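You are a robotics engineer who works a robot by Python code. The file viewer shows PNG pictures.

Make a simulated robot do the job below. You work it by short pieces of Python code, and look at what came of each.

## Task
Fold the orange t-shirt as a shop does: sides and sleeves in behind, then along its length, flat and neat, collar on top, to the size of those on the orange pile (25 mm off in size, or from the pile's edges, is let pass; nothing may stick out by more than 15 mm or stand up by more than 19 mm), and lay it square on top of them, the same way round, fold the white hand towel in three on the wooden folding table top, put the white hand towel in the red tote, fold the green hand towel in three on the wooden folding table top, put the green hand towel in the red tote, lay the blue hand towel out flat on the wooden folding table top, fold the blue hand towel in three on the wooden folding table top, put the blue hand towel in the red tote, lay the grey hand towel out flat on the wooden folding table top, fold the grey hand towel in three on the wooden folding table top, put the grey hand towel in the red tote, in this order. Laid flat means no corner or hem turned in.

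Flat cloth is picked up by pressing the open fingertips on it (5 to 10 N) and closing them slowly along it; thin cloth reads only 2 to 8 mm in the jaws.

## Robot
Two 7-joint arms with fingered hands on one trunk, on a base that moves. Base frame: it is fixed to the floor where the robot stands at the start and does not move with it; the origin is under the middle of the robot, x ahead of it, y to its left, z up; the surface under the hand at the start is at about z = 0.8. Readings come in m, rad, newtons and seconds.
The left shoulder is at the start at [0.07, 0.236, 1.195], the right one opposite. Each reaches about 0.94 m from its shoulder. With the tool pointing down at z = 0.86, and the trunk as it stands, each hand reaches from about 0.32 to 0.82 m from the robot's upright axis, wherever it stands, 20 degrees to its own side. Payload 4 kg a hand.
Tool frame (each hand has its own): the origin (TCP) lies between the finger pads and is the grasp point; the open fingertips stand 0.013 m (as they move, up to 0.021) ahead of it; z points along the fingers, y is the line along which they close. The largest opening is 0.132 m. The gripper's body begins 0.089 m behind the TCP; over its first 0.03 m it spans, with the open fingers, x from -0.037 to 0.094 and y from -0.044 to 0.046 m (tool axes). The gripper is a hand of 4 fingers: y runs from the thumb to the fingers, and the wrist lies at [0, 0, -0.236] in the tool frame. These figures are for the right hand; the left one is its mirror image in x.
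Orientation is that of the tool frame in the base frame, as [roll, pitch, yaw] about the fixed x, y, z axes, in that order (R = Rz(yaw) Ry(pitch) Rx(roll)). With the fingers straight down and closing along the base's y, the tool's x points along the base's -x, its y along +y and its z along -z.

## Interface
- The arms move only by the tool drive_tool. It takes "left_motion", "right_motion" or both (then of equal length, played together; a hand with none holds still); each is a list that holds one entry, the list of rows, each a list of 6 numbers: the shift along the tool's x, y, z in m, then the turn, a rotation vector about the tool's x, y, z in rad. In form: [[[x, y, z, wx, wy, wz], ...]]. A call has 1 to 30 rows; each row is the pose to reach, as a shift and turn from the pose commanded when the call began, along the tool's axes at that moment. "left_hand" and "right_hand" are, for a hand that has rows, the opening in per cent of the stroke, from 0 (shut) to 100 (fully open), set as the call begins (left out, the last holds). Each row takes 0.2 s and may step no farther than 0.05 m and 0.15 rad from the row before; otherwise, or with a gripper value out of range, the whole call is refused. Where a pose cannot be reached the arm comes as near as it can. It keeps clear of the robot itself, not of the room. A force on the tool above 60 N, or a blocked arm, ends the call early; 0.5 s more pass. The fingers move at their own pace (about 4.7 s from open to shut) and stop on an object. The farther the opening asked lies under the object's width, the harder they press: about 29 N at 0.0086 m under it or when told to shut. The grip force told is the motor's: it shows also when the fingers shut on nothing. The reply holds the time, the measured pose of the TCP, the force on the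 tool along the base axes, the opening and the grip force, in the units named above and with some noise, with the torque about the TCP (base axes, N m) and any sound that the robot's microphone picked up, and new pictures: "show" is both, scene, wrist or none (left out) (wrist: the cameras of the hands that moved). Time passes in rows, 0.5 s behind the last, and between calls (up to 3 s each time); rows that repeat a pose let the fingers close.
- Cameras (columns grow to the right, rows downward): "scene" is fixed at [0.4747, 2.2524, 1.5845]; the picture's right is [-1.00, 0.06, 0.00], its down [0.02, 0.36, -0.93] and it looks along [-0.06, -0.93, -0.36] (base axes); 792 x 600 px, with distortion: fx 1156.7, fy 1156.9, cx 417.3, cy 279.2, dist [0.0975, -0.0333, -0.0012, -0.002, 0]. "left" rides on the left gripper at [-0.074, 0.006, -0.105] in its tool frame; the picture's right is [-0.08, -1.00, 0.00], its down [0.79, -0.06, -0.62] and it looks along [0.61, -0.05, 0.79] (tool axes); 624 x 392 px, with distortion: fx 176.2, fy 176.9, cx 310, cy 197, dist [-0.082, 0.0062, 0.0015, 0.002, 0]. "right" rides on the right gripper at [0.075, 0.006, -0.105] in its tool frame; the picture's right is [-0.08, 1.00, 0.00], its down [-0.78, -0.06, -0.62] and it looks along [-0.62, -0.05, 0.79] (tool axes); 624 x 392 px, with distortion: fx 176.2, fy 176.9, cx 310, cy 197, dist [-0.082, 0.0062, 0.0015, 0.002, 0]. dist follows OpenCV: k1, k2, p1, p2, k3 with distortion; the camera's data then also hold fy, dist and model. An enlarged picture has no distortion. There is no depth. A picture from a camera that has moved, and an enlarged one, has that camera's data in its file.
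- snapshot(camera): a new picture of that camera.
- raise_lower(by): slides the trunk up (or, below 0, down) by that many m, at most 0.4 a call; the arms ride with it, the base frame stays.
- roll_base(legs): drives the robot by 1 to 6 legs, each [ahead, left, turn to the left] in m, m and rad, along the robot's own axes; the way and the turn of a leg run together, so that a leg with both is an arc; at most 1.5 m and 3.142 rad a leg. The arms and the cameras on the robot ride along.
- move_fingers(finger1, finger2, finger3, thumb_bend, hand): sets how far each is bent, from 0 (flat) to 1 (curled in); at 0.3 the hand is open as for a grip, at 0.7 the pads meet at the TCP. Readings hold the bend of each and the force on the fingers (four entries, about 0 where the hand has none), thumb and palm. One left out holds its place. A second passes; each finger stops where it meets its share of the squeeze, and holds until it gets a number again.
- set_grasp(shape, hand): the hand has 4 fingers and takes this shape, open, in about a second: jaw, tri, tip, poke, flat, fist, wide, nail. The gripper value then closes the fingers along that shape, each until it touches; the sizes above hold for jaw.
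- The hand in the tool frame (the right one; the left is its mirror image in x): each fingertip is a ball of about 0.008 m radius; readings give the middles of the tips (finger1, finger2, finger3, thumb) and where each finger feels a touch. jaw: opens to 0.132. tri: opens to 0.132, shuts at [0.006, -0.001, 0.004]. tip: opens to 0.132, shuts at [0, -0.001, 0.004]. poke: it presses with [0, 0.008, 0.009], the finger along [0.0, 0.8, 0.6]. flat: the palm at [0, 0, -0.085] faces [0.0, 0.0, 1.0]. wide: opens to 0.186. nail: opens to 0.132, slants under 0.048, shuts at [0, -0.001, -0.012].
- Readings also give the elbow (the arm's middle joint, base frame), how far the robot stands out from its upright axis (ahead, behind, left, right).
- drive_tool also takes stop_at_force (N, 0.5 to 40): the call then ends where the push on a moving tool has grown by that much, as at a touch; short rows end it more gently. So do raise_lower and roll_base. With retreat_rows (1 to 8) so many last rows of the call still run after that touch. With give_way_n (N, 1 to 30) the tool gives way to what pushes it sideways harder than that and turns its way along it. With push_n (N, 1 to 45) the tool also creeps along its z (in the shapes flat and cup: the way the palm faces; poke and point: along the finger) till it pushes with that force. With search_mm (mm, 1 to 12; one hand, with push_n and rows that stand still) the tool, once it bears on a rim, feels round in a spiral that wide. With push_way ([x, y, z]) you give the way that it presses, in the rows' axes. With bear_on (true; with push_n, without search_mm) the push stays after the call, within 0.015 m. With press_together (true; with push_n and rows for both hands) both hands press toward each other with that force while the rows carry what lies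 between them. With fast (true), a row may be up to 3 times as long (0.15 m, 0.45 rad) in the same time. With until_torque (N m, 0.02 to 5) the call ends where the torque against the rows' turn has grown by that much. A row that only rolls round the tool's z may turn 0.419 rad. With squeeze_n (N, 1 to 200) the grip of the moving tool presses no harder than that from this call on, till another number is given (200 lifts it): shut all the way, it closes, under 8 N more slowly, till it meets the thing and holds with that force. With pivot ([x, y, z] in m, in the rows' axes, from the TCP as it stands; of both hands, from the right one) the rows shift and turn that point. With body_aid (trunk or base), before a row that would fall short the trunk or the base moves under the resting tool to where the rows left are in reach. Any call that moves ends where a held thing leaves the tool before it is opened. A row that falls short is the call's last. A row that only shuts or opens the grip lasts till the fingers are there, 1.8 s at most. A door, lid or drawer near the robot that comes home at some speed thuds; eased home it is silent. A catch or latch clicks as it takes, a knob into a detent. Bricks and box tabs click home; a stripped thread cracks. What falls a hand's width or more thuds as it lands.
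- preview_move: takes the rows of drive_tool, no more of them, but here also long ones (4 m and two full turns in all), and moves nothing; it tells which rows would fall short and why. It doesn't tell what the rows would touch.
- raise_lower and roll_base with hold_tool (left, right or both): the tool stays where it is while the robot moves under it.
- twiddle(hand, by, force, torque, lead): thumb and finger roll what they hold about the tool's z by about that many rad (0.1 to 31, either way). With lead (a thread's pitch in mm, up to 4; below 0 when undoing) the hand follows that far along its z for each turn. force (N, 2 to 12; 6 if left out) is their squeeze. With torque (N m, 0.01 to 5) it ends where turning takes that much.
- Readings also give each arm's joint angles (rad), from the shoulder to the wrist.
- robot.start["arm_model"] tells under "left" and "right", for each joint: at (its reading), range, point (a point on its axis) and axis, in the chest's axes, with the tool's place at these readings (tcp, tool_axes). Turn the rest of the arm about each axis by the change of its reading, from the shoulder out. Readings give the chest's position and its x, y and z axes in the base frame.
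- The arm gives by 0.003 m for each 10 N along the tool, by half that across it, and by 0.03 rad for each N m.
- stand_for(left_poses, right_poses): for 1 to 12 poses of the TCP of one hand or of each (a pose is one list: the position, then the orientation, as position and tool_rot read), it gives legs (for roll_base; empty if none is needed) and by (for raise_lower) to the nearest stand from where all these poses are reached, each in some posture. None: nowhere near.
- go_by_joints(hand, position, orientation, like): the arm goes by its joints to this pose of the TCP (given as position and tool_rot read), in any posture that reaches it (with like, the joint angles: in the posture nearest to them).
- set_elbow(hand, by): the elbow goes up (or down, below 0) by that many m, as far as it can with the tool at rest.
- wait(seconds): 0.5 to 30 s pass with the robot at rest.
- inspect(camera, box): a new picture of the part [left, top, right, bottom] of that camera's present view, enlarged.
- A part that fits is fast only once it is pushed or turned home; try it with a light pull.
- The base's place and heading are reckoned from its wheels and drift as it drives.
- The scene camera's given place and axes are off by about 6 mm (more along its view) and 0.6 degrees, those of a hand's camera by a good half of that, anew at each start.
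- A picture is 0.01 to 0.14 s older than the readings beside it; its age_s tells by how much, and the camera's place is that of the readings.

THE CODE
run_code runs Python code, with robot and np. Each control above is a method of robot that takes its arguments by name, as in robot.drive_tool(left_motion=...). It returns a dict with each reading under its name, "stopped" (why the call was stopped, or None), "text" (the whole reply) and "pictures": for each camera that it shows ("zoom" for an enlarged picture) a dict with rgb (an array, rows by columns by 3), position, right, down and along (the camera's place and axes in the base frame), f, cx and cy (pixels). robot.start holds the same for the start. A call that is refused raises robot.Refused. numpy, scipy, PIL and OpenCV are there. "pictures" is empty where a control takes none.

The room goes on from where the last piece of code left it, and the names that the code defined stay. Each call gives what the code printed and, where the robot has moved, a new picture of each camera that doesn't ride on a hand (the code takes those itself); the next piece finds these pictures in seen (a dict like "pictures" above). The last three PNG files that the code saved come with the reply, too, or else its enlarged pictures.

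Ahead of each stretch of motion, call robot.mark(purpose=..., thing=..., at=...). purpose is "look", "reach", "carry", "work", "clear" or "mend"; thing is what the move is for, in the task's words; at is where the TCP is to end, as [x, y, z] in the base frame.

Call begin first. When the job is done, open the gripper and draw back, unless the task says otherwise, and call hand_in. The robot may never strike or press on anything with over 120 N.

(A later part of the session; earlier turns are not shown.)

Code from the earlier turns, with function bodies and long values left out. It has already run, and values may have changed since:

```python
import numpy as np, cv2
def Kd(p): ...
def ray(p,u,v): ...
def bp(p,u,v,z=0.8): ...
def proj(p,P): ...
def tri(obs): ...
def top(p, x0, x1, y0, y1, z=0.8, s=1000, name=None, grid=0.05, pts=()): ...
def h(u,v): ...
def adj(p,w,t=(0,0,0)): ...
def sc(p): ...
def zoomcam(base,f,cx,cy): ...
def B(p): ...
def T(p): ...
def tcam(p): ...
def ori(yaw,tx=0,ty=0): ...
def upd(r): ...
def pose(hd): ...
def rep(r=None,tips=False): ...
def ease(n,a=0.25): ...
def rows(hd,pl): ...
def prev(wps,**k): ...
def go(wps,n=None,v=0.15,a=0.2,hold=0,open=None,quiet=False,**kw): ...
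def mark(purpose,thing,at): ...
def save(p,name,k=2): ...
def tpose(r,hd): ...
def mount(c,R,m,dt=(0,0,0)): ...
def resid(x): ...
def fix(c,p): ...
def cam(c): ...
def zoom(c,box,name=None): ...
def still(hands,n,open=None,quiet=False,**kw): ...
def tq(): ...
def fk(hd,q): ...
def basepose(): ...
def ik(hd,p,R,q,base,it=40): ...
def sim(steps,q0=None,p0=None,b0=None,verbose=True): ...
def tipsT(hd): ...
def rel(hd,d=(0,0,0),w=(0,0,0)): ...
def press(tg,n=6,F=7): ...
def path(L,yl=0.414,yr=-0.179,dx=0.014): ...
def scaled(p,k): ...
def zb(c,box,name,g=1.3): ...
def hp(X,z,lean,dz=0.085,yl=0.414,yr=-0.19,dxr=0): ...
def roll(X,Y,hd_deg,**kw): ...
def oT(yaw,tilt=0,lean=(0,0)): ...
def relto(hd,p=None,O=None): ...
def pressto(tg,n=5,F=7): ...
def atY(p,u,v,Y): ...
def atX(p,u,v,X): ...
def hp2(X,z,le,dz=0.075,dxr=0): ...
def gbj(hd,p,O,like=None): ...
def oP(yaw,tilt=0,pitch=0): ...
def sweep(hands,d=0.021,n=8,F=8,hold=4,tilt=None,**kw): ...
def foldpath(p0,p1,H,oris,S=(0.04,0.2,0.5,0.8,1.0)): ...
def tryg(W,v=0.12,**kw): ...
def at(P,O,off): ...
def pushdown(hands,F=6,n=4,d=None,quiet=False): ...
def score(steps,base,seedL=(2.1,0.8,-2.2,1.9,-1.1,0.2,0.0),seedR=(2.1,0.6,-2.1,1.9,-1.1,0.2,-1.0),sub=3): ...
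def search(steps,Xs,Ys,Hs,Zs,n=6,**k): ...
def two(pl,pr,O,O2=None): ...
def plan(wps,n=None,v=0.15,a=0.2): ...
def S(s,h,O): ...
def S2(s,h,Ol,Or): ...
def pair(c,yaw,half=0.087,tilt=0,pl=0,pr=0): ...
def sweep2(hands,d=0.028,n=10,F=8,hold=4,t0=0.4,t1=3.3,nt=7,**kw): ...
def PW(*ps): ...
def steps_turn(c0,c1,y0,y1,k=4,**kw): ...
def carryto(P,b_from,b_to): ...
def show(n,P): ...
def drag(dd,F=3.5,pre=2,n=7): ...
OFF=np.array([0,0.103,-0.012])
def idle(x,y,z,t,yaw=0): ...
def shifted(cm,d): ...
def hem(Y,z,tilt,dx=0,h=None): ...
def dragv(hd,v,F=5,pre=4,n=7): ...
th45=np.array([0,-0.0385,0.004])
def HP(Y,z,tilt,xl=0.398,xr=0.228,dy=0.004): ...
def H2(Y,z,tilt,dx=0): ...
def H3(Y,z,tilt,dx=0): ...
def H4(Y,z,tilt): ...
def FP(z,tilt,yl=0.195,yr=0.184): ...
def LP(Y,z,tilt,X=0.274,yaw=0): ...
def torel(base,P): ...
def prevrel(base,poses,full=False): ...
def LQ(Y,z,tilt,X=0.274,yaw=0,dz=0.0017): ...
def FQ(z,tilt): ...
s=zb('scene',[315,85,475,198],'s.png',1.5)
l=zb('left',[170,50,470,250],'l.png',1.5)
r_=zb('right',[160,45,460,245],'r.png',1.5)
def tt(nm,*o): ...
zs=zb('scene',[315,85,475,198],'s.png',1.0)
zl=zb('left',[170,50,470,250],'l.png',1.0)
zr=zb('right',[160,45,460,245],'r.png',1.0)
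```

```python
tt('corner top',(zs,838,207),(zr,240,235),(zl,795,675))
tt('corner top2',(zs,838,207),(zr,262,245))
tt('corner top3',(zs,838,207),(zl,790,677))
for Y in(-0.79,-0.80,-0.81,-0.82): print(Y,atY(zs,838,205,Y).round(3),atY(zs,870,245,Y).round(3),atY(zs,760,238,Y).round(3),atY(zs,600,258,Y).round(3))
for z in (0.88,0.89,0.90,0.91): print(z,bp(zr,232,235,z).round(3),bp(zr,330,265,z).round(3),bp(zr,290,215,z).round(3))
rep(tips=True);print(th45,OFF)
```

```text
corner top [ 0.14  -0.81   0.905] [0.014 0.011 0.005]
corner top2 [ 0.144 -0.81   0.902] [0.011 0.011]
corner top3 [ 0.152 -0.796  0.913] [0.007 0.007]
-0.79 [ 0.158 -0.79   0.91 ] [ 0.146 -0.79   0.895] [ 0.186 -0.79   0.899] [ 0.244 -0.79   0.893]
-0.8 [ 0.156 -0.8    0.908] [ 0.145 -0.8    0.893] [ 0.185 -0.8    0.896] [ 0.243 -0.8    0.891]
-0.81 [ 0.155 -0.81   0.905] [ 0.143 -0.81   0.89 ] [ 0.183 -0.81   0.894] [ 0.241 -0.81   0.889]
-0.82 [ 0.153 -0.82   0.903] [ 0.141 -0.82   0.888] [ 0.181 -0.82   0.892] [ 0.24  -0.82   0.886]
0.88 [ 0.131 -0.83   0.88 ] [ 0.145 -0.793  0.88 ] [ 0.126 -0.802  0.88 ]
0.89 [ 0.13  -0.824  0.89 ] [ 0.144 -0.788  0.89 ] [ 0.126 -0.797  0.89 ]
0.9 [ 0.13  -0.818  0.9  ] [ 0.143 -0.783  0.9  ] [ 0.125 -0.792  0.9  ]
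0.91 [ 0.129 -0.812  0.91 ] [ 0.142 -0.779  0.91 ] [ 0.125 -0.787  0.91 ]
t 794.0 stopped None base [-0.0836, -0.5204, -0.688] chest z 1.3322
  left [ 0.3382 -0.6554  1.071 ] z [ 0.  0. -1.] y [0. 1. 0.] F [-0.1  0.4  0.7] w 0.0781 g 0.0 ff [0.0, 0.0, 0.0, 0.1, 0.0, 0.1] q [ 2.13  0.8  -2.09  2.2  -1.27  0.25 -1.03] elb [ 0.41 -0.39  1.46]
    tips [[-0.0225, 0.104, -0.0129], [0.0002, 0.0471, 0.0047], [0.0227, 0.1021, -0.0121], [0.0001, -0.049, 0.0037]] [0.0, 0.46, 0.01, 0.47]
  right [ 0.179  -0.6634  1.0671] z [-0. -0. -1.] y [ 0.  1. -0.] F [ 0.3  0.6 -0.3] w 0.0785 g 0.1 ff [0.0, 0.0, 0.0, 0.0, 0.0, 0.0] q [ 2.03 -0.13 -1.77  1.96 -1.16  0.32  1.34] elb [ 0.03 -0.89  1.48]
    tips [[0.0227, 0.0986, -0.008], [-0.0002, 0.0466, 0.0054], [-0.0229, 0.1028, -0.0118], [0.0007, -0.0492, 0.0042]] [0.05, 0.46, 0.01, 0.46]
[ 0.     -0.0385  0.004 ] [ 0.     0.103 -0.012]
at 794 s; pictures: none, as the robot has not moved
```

```python
O=oP(0,-4)
P1=at((0.146,-0.803,0.935),O,th45);P2=at((0.146,-0.803,0.893),O,th45)
mark('work','orange t-shirt',P2[0])
tryg({'right':[((0.160,-0.735,0.99),oP(0,-2)),P1,P2]},v=0.14,open=45)
still(['right'],5,push_n=6);tq()
zs=zb('scene',[315,60,475,173],'s.png',1.0)
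zr=zb('right',[160,45,460,245],'r.png',1.0)
```

```text
t 796.7 stopped None base [-0.0836, -0.5204, -0.686] chest z 1.3314
  left [ 0.3383 -0.6547  1.0708] z [-0.  0. -1.] y [0. 1. 0.] F [0.2 0.3 1. ] w 0.0781 g 0.0 ff [0.0, 0.1, 0.0, 0.0, 0.1, 0.0] q [ 2.13  0.8  -2.09  2.2  -1.27  0.25 -1.03] elb [ 0.41 -0.39  1.46]
  right [ 0.1473 -0.7657  0.8997] z [ 0.    0.07 -1.  ] y [-0.    1.    0.07] F [0.3 0.7 0.6] w 0.0592 g 0.0 ff [0.1, 0.0, 0.0, 0.0, 0.0, 0.0] q [ 1.73  0.09 -2.14  1.95 -0.93 -0.02  1.02] elb [-0.   -0.97  1.37]
t 798.1 stopped None base [-0.0836, -0.5204, -0.686] chest z 1.3314
  left [ 0.3383 -0.6547  1.0708] z [-0.  0. -1.] y [0. 1. 0.] F [-0.1  0.3  0.9] w 0.0781 g 0.2 ff [0.0, 0.0, 0.0, 0.0, 0.1, 0.0] q [ 2.13  0.8  -2.09  2.2  -1.27  0.25 -1.03] elb [ 0.41 -0.39  1.46]
  right [ 0.1471 -0.7646  0.8915] z [ 0.    0.07 -1.  ] y [-0.    1.    0.07] F [0.  0.5 0.9] w 0.0592 g 0.0 ff [0.0, 0.0, 0.1, 0.0, 0.0, 0.0] q [ 1.71  0.09 -2.15  1.94 -0.93 -0.03  1.01] elb [ 0.   -0.97  1.36]
   left tool torque [ 0.05 -0.03 -0.02] tool F [ 0.1  0.3 -0.9]
   right tool torque [ 0.13 -0.01  0.02] tool F [-0.1  0.6 -0.9]
at 799 s; pictures: scene, s.png, r.png
```

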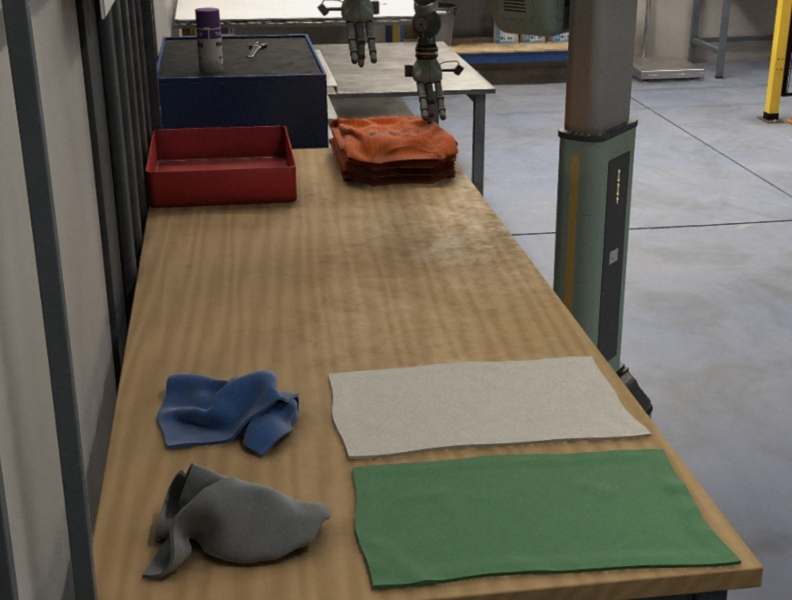

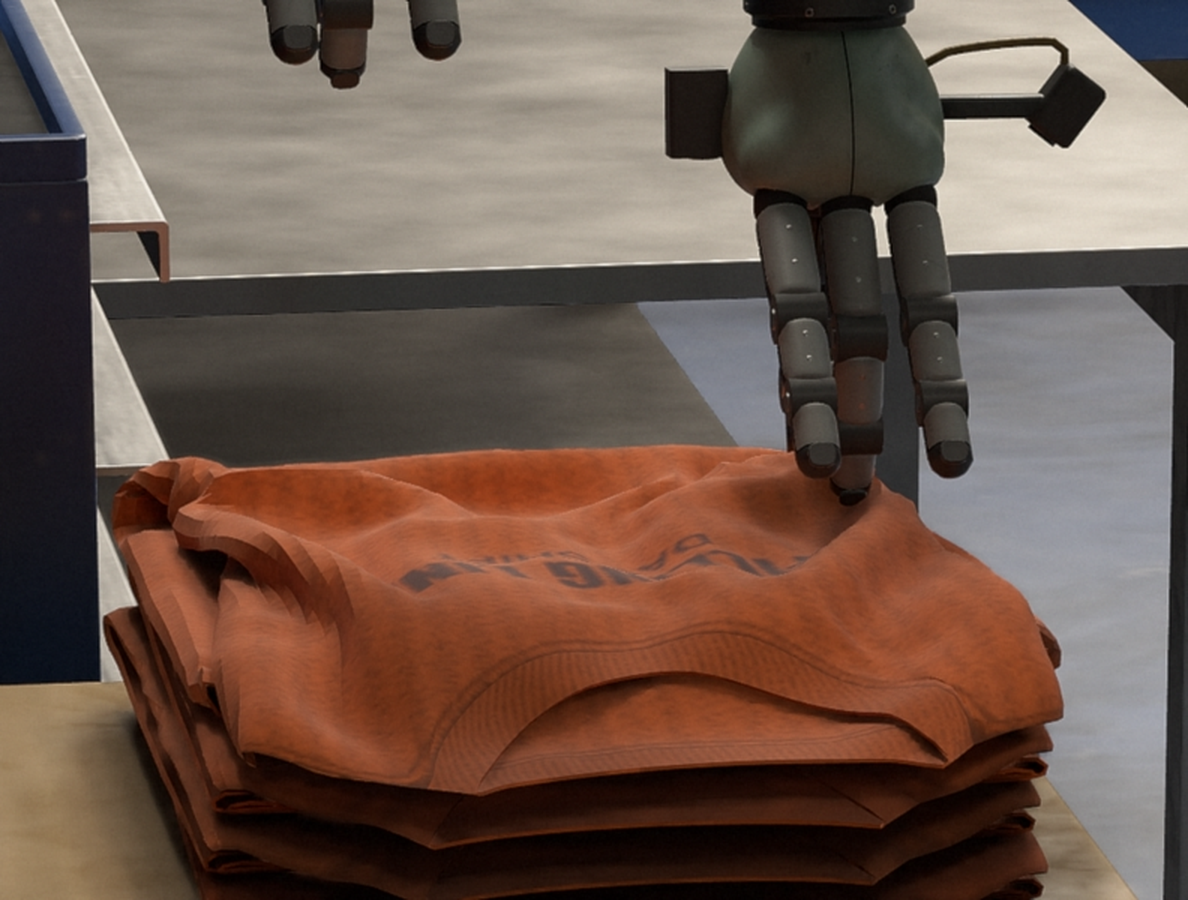

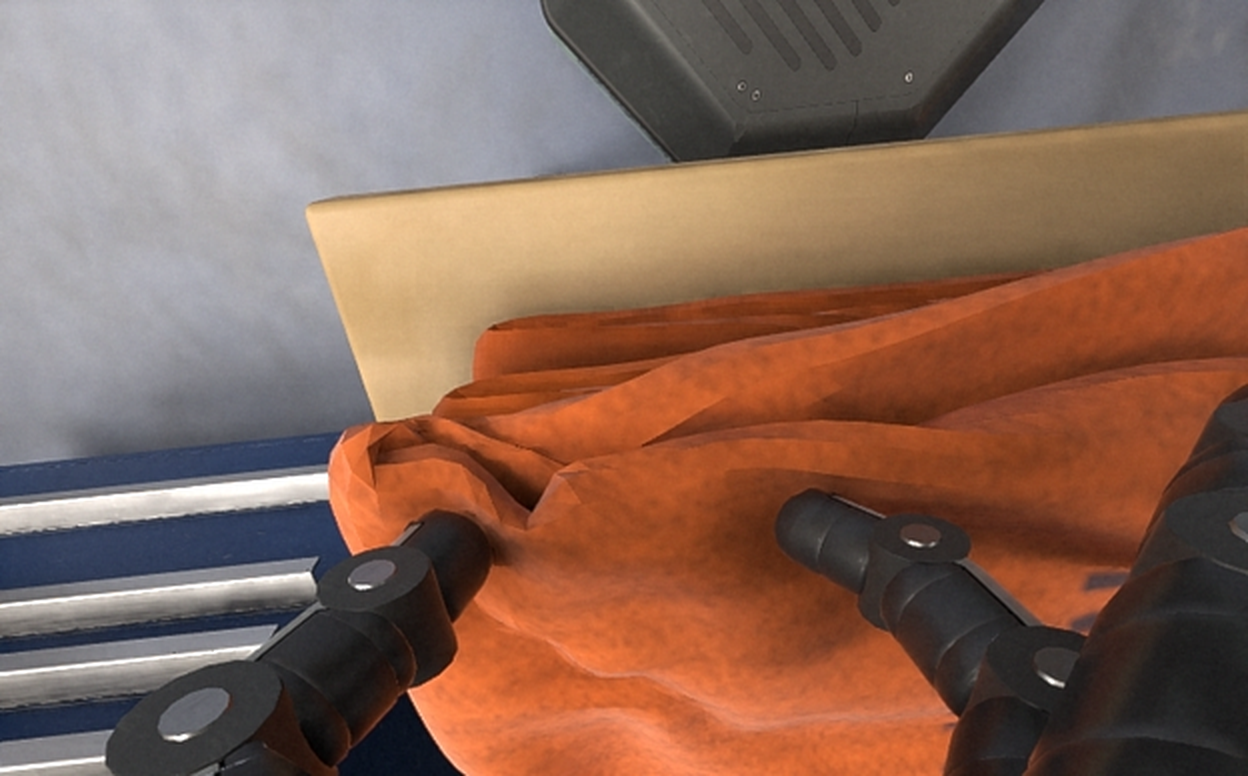

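```python
p,O=pose('right')
go({'right':[(p+[0,0,-0.012],O)]},n=2,quiet=True)
still(['right'],5,push_n=5);tq()
zr=zb('right',[160,45,460,245],'r0.png',1.0)
mark('reach','orange t-shirt',(0.10,-0.66,0.94))
tryg({'right':[((0.146,-0.762,0.915),O),((0.10,-0.66,0.945),oP(0,-1))]},v=0.12)
zs=zb('scene',[315,85,475,198],'s.png',1.0)
zr=zb('right',None,'r.png',1.0)
```

```text
t 801.1 stopped None base [-0.0836, -0.5204, -0.686] chest z 1.3314
  left [ 0.3382 -0.6546  1.0709] z [-0.  0. -1.] y [0. 1. 0.] F [-0.1  0.4  1.1] w 0.0781 g 0.1 ff [0.0, 0.1, 0.0, 0.0, 0.0, 0.0] q [ 2.13  0.8  -2.09  2.2  -1.27  0.25 -1.03] elb [ 0.41 -0.39  1.46]
  right [ 0.1474 -0.765   0.8815] z [ 0.    0.06 -1.  ] y [-0.    1.    0.06] F [0.3 1.  5.4] w 0.0596 g 0.2 ff [0.0, 0.1, 0.1, 0.1, 0.1, 0.0] q [ 1.69  0.08 -2.16  1.92 -0.92 -0.05  1.  ] elb [ 0.   -0.97  1.36]
   left tool torque [ 0.07 -0.02 -0.02] tool F [ 0.1  0.4 -1.1]
   right tool torque [ 0.37 -0.05 -0.  ] tool F [-0.3  1.3 -5.3]
t 803.2 stopped None base [-0.0836, -0.5204, -0.686] chest z 1.3315
  left [ 0.3382 -0.6549  1.0709] z [-0.  0. -1.] y [0. 1. 0.] F [0.  0.4 0.8] w 0.0781 g 0.1 ff [0.0, 0.0, 0.1, 0.1, 0.0, 0.0] q [ 2.13  0.8  -2.09  2.2  -1.27  0.25 -1.03] elb [ 0.41 -0.39  1.46]
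  right [ 0.0996 -0.6605  0.9442] z [-0.    0.03 -1.  ] y [-0.    1.    0.03] F [ 0.6  0.4 -0.1] w 0.0596 g 0.1 ff [0.0, 0.0, 0.1, 0.0, 0.1, 0.0] q [ 1.77 -0.12 -1.97  2.16 -1.08 -0.06  1.44] elb [ 0.05 -0.91  1.39]
at 803 s; pictures: scene, r0.png, s.png, r.png
```

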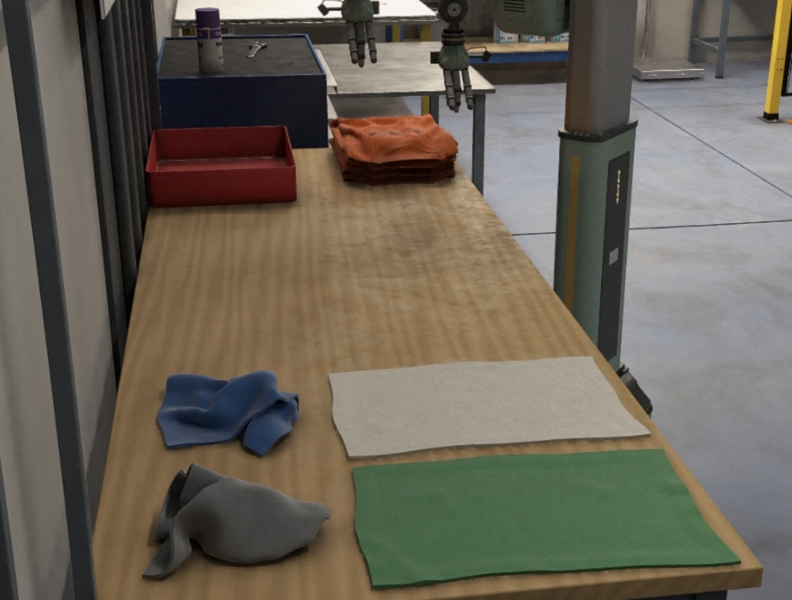

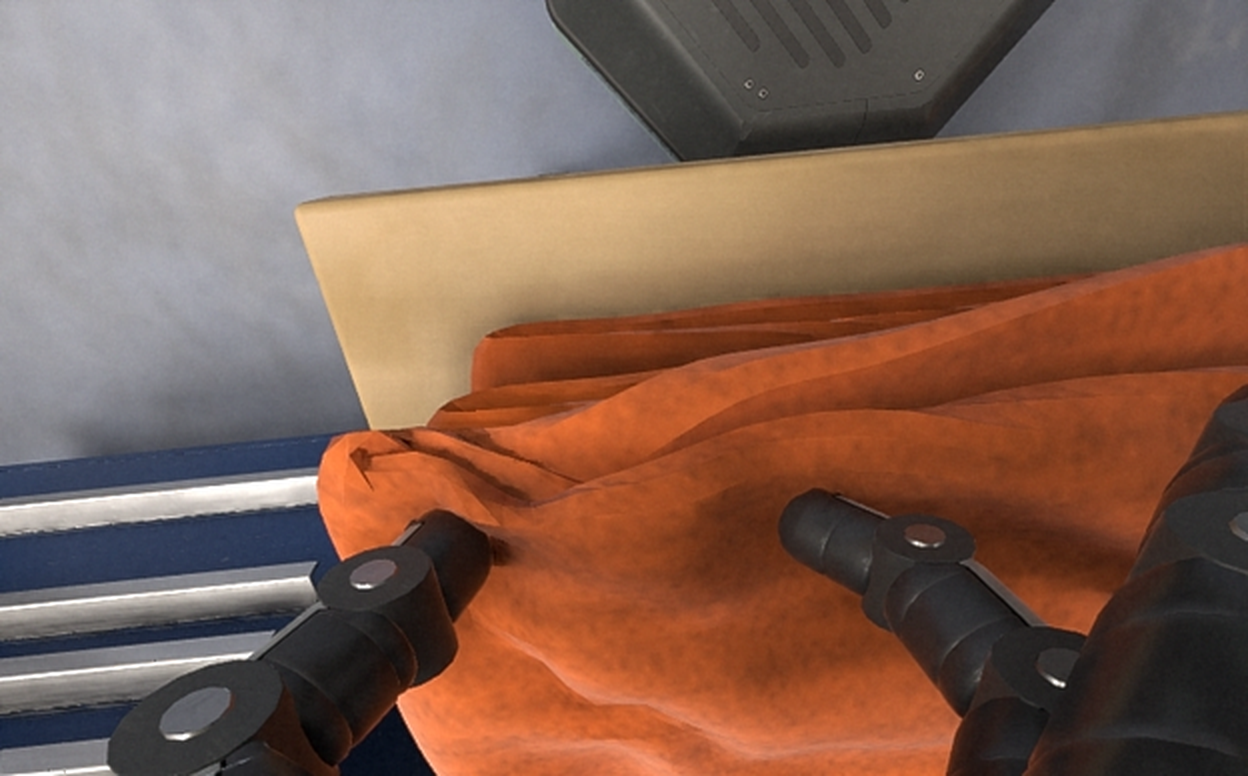

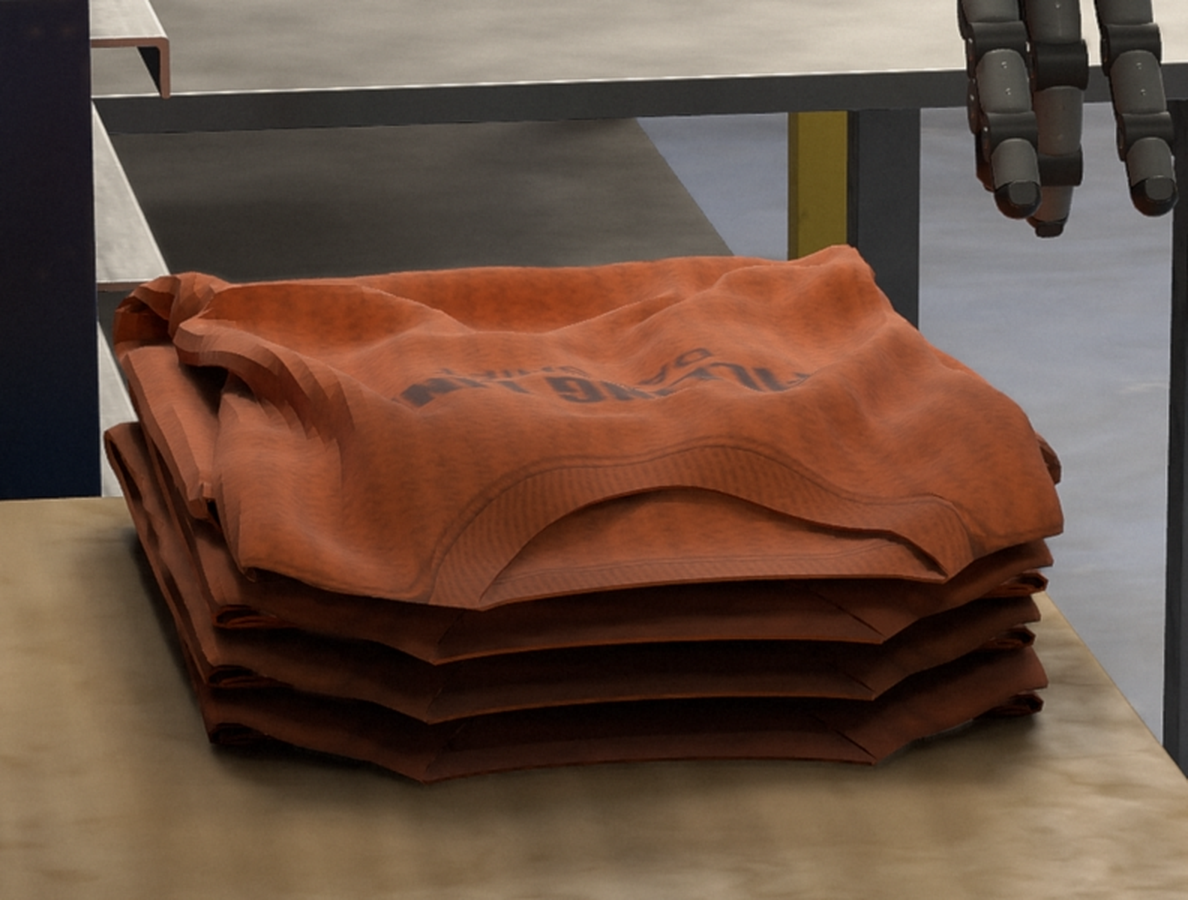

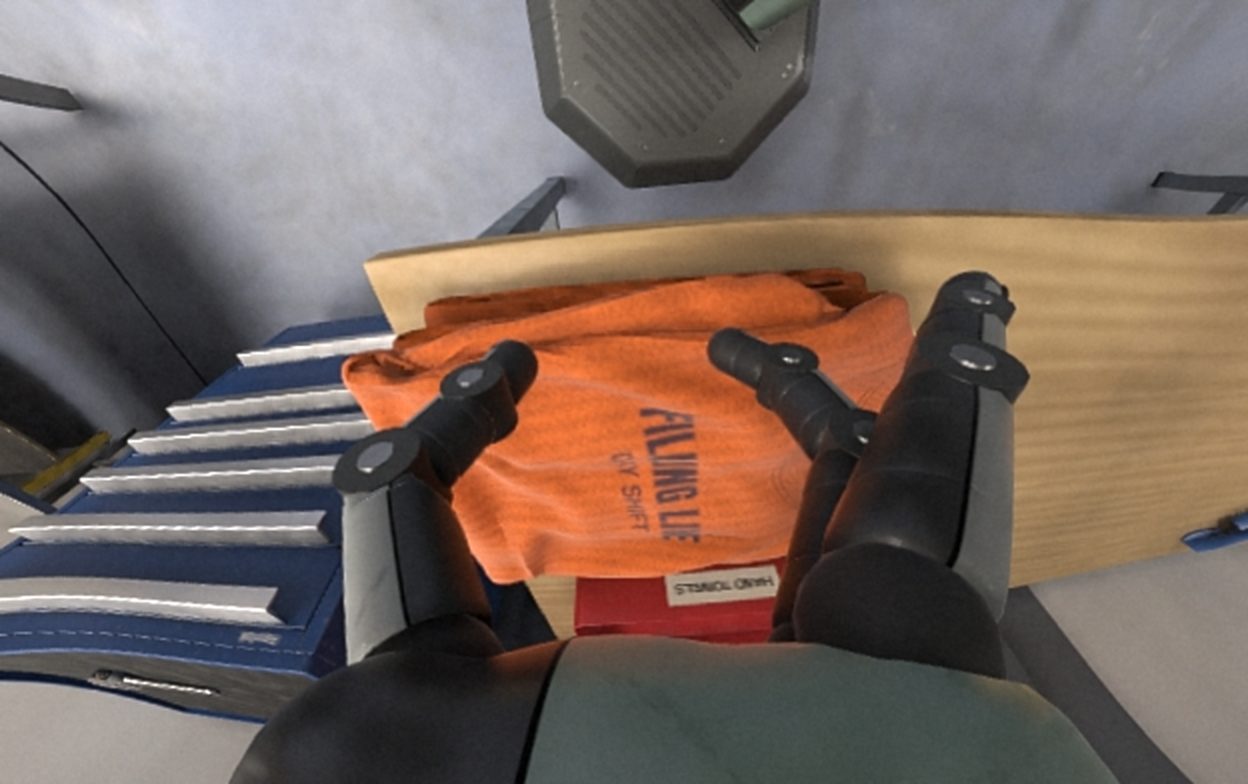

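```python
zr2=zb('right',[160,100,460,230],'r.png',1.2)
print(zr2['rgb'].shape)
for (u,v) in [(520,325),(600,305),(650,292),(700,282),(780,273),(830,305),(905,298),(345,375)]:
    print((u,v),[bp(zr,u,v,z).round(3).tolist() for z in(0.865,0.875)])
```

```text
(776, 1248, 3)
(520, 325) [[0.121, -0.719, 0.865], [0.117, -0.716, 0.875]]
(600, 305) [[0.114, -0.672, 0.865], [0.109, -0.671, 0.875]]
(650, 292) [[0.108, -0.644, 0.865], [0.104, -0.644, 0.875]]
(700, 282) [[0.105, -0.616, 0.865], [0.101, -0.619, 0.875]]
(780, 273) [[0.103, -0.573, 0.865], [0.099, -0.577, 0.875]]
(830, 305) [[0.123, -0.539, 0.865], [0.119, -0.546, 0.875]]
(905, 298) [[0.122, -0.493, 0.865], [0.117, -0.502, 0.875]]
(345, 375) [[0.144, -0.845, 0.865], [0.138, -0.835, 0.875]]
at 803 s; pictures: r.png
```

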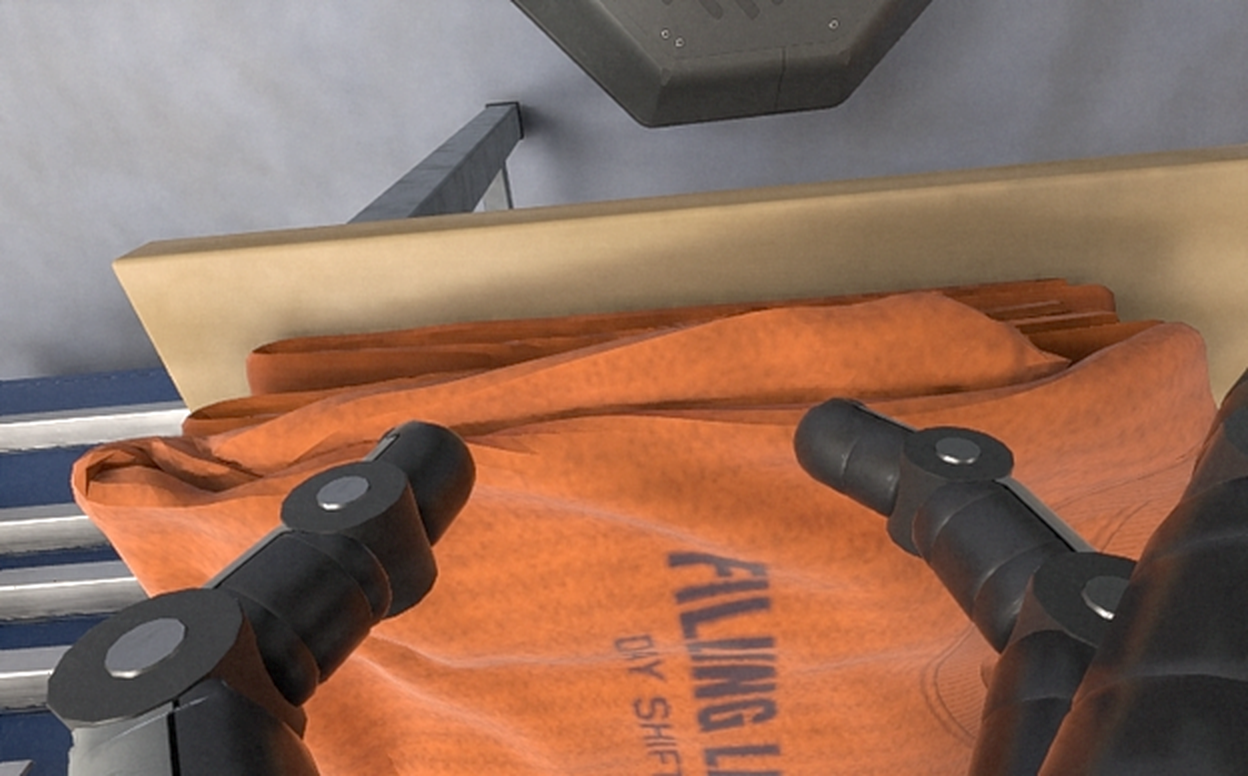

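```python
print('pile corner',bp(zr2,185,425,0.85).round(3),bp(zr2,248,360,0.81).round(3),'mine',[bp(zr2,72,480,z).round(3) for z in(0.875,0.885)])
O=oP(0,-8)
mark('work','orange t-shirt',(0.114,-0.612,0.866))
tryg({'right':[((0.078,-0.620,0.895),oP(0,-6)),((0.082,-0.612,0.868),O)]},v=0.12,open=36,quiet=True)
tryg({'right':[((0.098,-0.612,0.866),O),((0.114,-0.612,0.866),O)]},v=0.04,hold=1);tq()
zs=zb('scene',[335,70,495,183],'s.png',1.0)
zr=zb('right',[160,100,460,260],'r.png',1.2)
```

```text
pile corner [ 0.132 -0.811  0.85 ] [ 0.127 -0.805  0.81 ] mine [array([ 0.135, -0.835,  0.875]), array([ 0.13 , -0.825,  0.885])]
t 806.0 stopped None base [-0.0836, -0.5204, -0.686] chest z 1.3317
  left [ 0.3378 -0.6547  1.0711] z [-0.  0. -1.] y [0. 1. 0.] F [ 0.2 -0.   0.9] w 0.0781 g 0.0 ff [0.0, 0.0, 0.0, 0.0, 0.1, 0.0] q [ 2.13  0.8  -2.09  2.2  -1.27  0.25 -1.03] elb [ 0.41 -0.39  1.46]
  right [ 0.1136 -0.6123  0.8669] z [-0.    0.14 -0.99] y [0.01 0.99 0.14] F [-2.2  0.5  2.6] w 0.0482 g 0.2 ff [0.0, 0.0, 0.1, 0.0, 0.1, 0.0] q [ 1.57 -0.19 -2.1   1.97 -0.94 -0.17  1.32] elb [ 0.06 -0.9   1.32]
   left tool torque [-0.    0.01 -0.02] tool F [-0.2 -0.  -0.9]
   right tool torque [ 0.23 -0.    0.09] tool F [ 2.2  0.8 -2.5]
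at 806 s; pictures: scene, s.png, r.png
```

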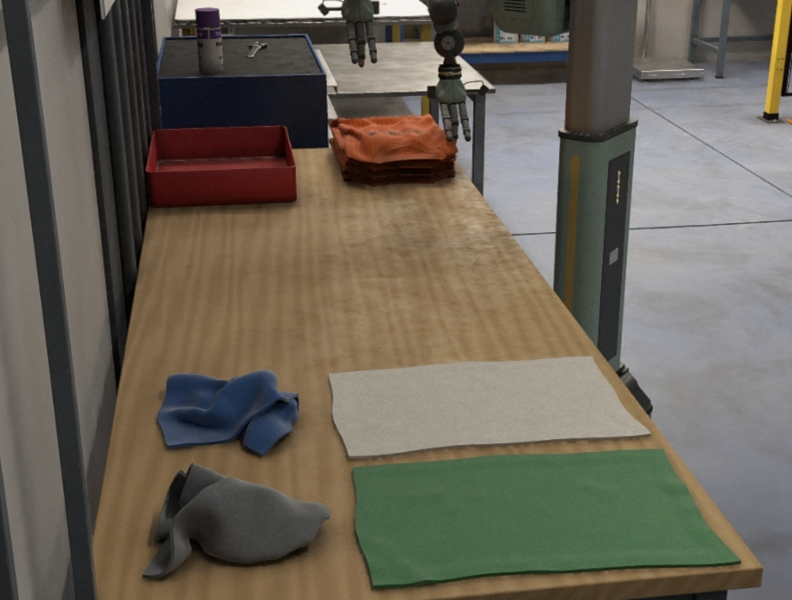

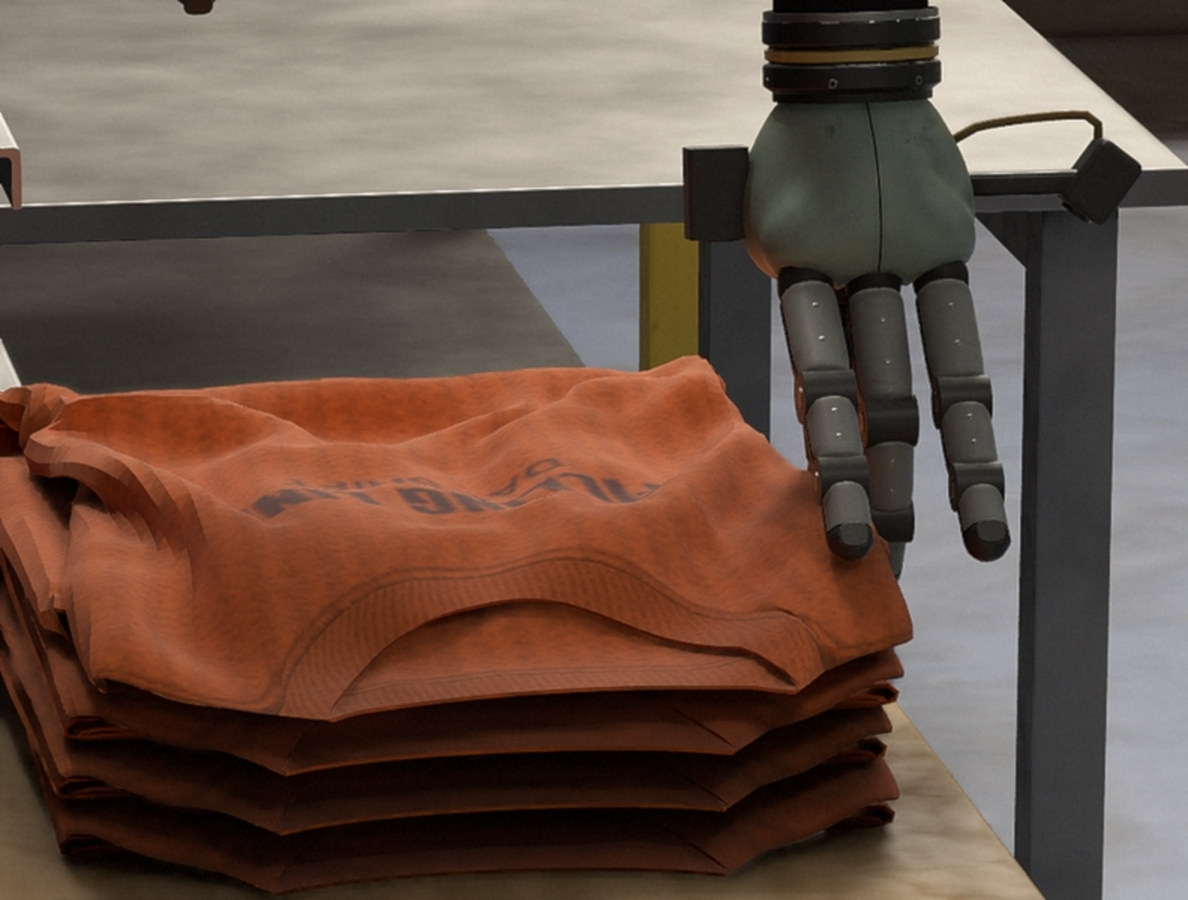

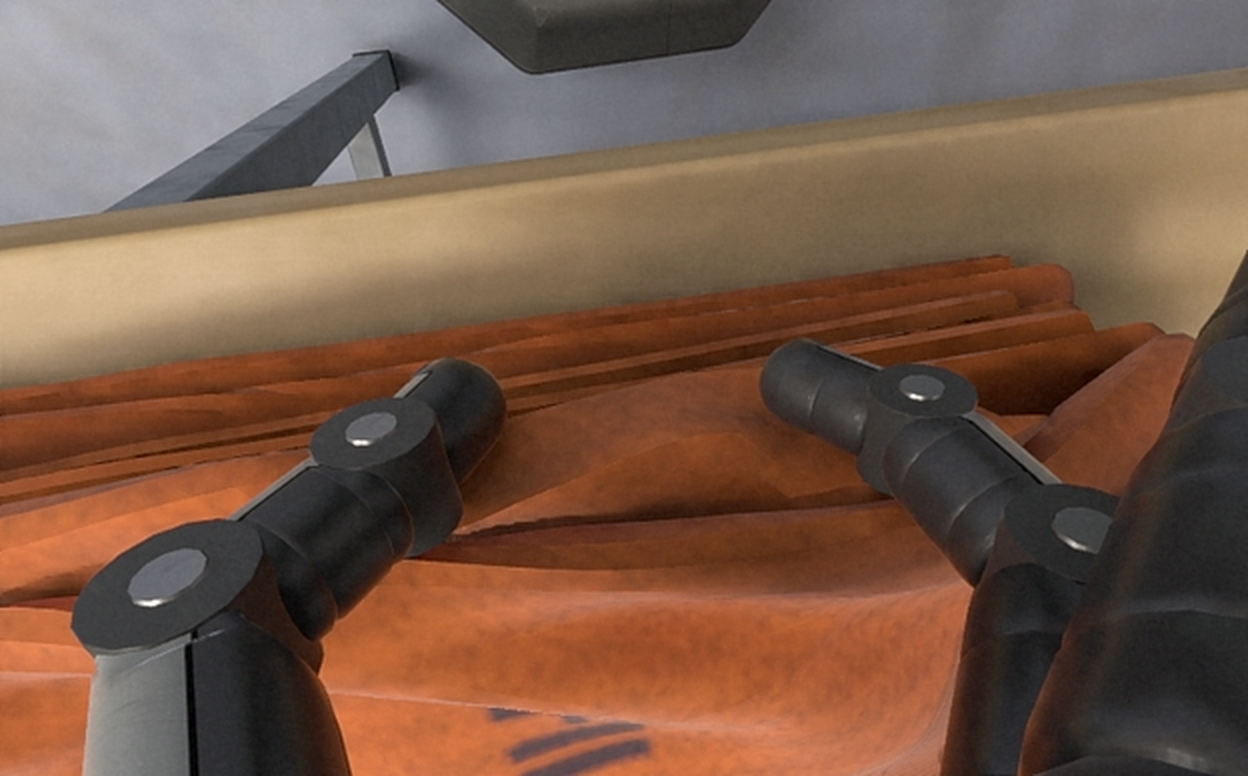

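```python
mark('clear','orange t-shirt',(0.17,-0.62,1.05))
tryg({'right':[((0.092,-0.612,0.869),O),((0.088,-0.612,0.91),oP(0,-5)),((0.17,-0.62,1.05),oP(0,0))]},v=0.16,open=45)
zs=zb('scene',[315,85,475,198],'s.png',1.0)
zr=zb('right',[140,45,440,245],'r.png',1.1)
```

```text
t 808.9 stopped None base [-0.0836, -0.5204, -0.686] chest z 1.332
  left [ 0.3383 -0.6547  1.0709] z [-0.  0. -1.] y [0. 1. 0.] F [0.1 0.1 1. ] w 0.0781 g 0.1 ff [0.0, 0.0, 0.1, 0.1, 0.0, 0.0] q [ 2.13  0.8  -2.09  2.2  -1.27  0.25 -1.03] elb [ 0.41 -0.39  1.46]
  right [ 0.17   -0.6198  1.0495] z [ 0.01 -0.   -1.  ] y [-0.  1. -0.] F [ 0.1  0.5 -0.1] w 0.059 g 0.1 ff [0.1, 0.1, 0.1, 0.1, 0.0, 0.0] q [ 1.95 -0.23 -1.72  1.96 -1.21  0.25  1.42] elb [ 0.05 -0.87  1.45]
at 809 s; pictures: scene, s.png, r.png
```

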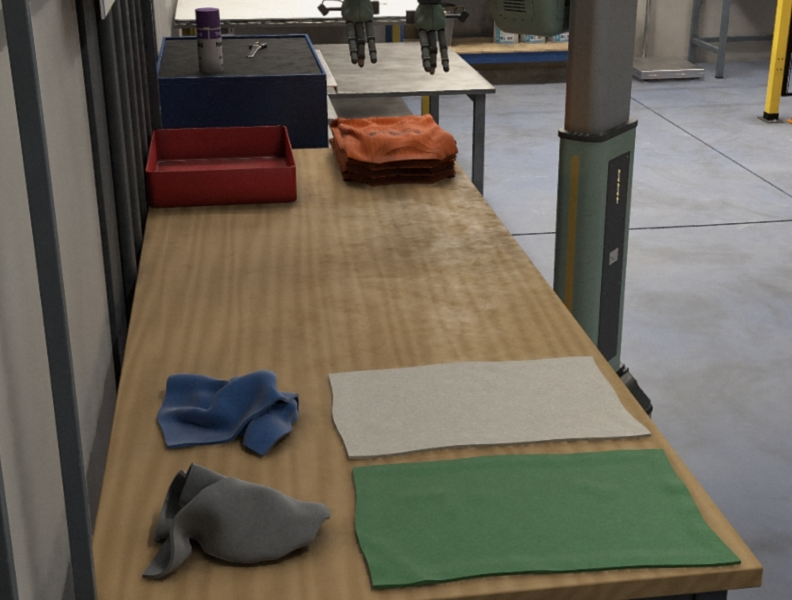

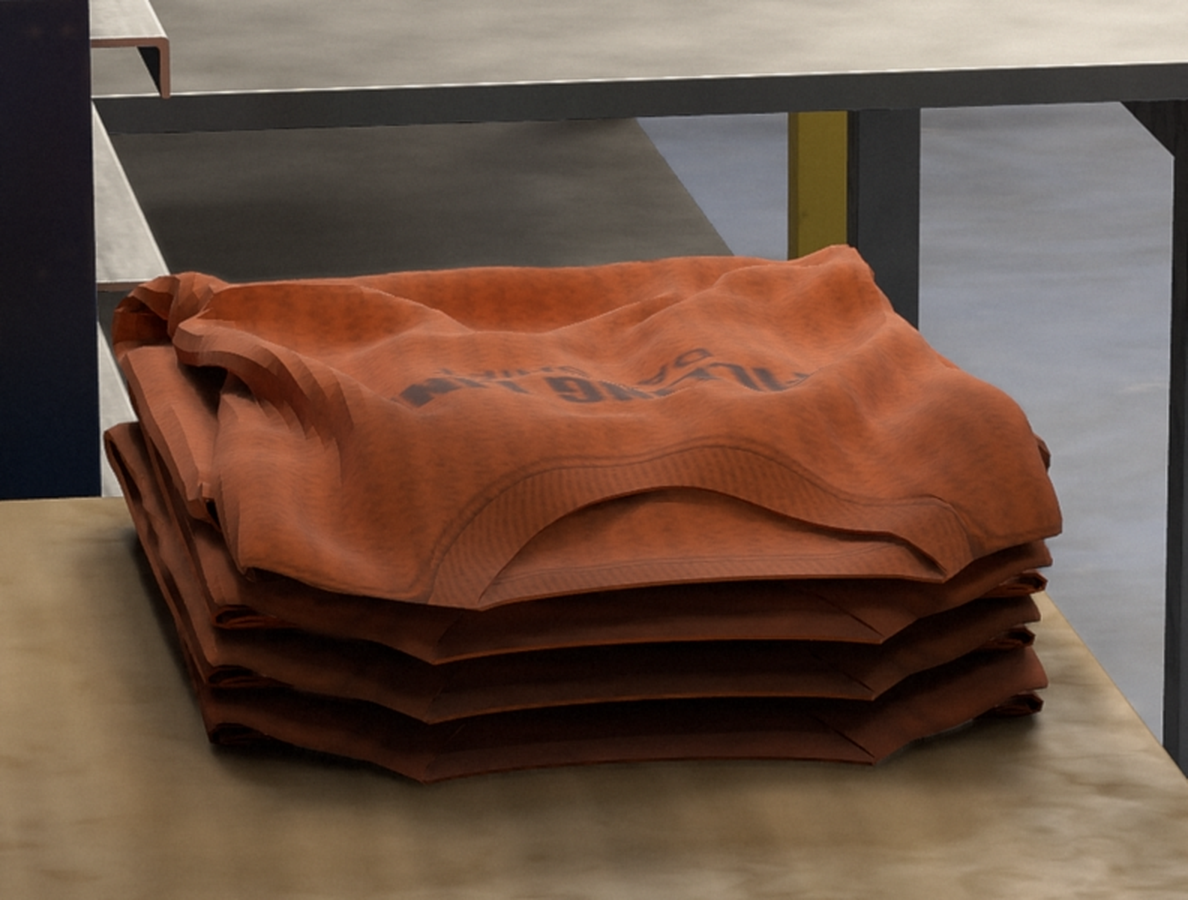

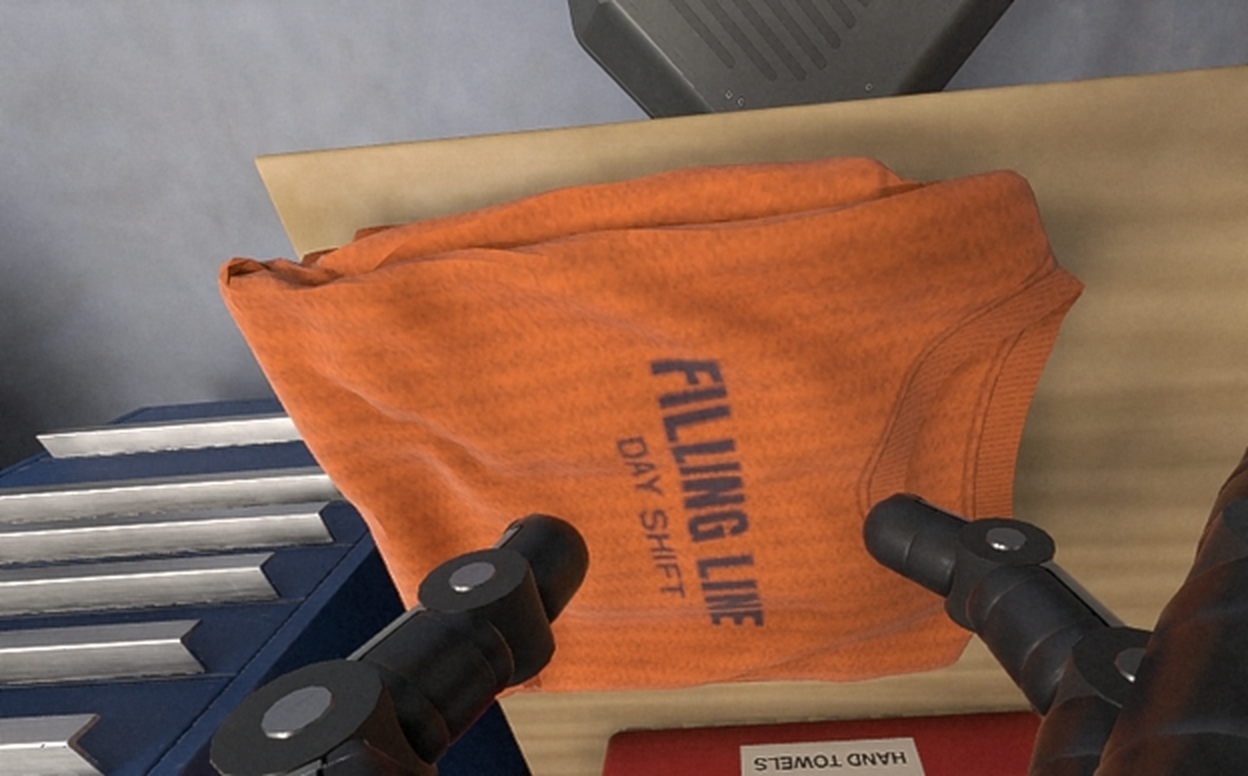

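```python
for (u,v) in [(450,216),(550,191),(650,176),(750,166),(860,157),(900,182),(1012,171)]:
    print((u,v),bp(zr,u,v,0.868).round(3))
for (u,v) in [(220,275),(260,365),(330,480),(400,600)]:
    print('fold',(u,v),[bp(zr,u,v,z).round(3).tolist() for z in (0.875,0.885)])
print('tips',bp(zr,1083,287,0.872).round(3),'pile',bp(zr,303,258,0.85).round(3),bp(zr,356,232,0.81).round(3))
zl=zb('left',[170,50,470,250],'l.png',1.0)
top(zr,0.05,0.45,-0.90,-0.40,z=0.875,s=2000,name='t1.png');top(zl,0.05,0.45,-0.90,-0.40,z=0.875,s=2000,name='t2.png');
```

```text
(450, 216) [ 0.118 -0.73   0.868]
(550, 191) [ 0.113 -0.687  0.868]
(650, 176) [ 0.111 -0.646  0.868]
(750, 166) [ 0.11  -0.606  0.868]
(860, 157) [ 0.111 -0.563  0.868]
(900, 182) [ 0.12  -0.546  0.868]
(1012, 171) [ 0.12  -0.503  0.868]
fold (220, 275) [[0.131, -0.833, 0.875], [0.13, -0.825, 0.885]]
fold (260, 365) [[0.167, -0.837, 0.875], [0.165, -0.829, 0.885]]
fold (330, 480) [[0.226, -0.833, 0.875], [0.222, -0.825, 0.885]]
fold (400, 600) [[0.307, -0.83, 0.875], [0.3, -0.822, 0.885]]
tips [ 0.163 -0.464  0.872] pile [ 0.129 -0.81   0.85 ] [ 0.124 -0.803  0.81 ]
at 809 s; pictures: l.png, t1.png, t2.png
```

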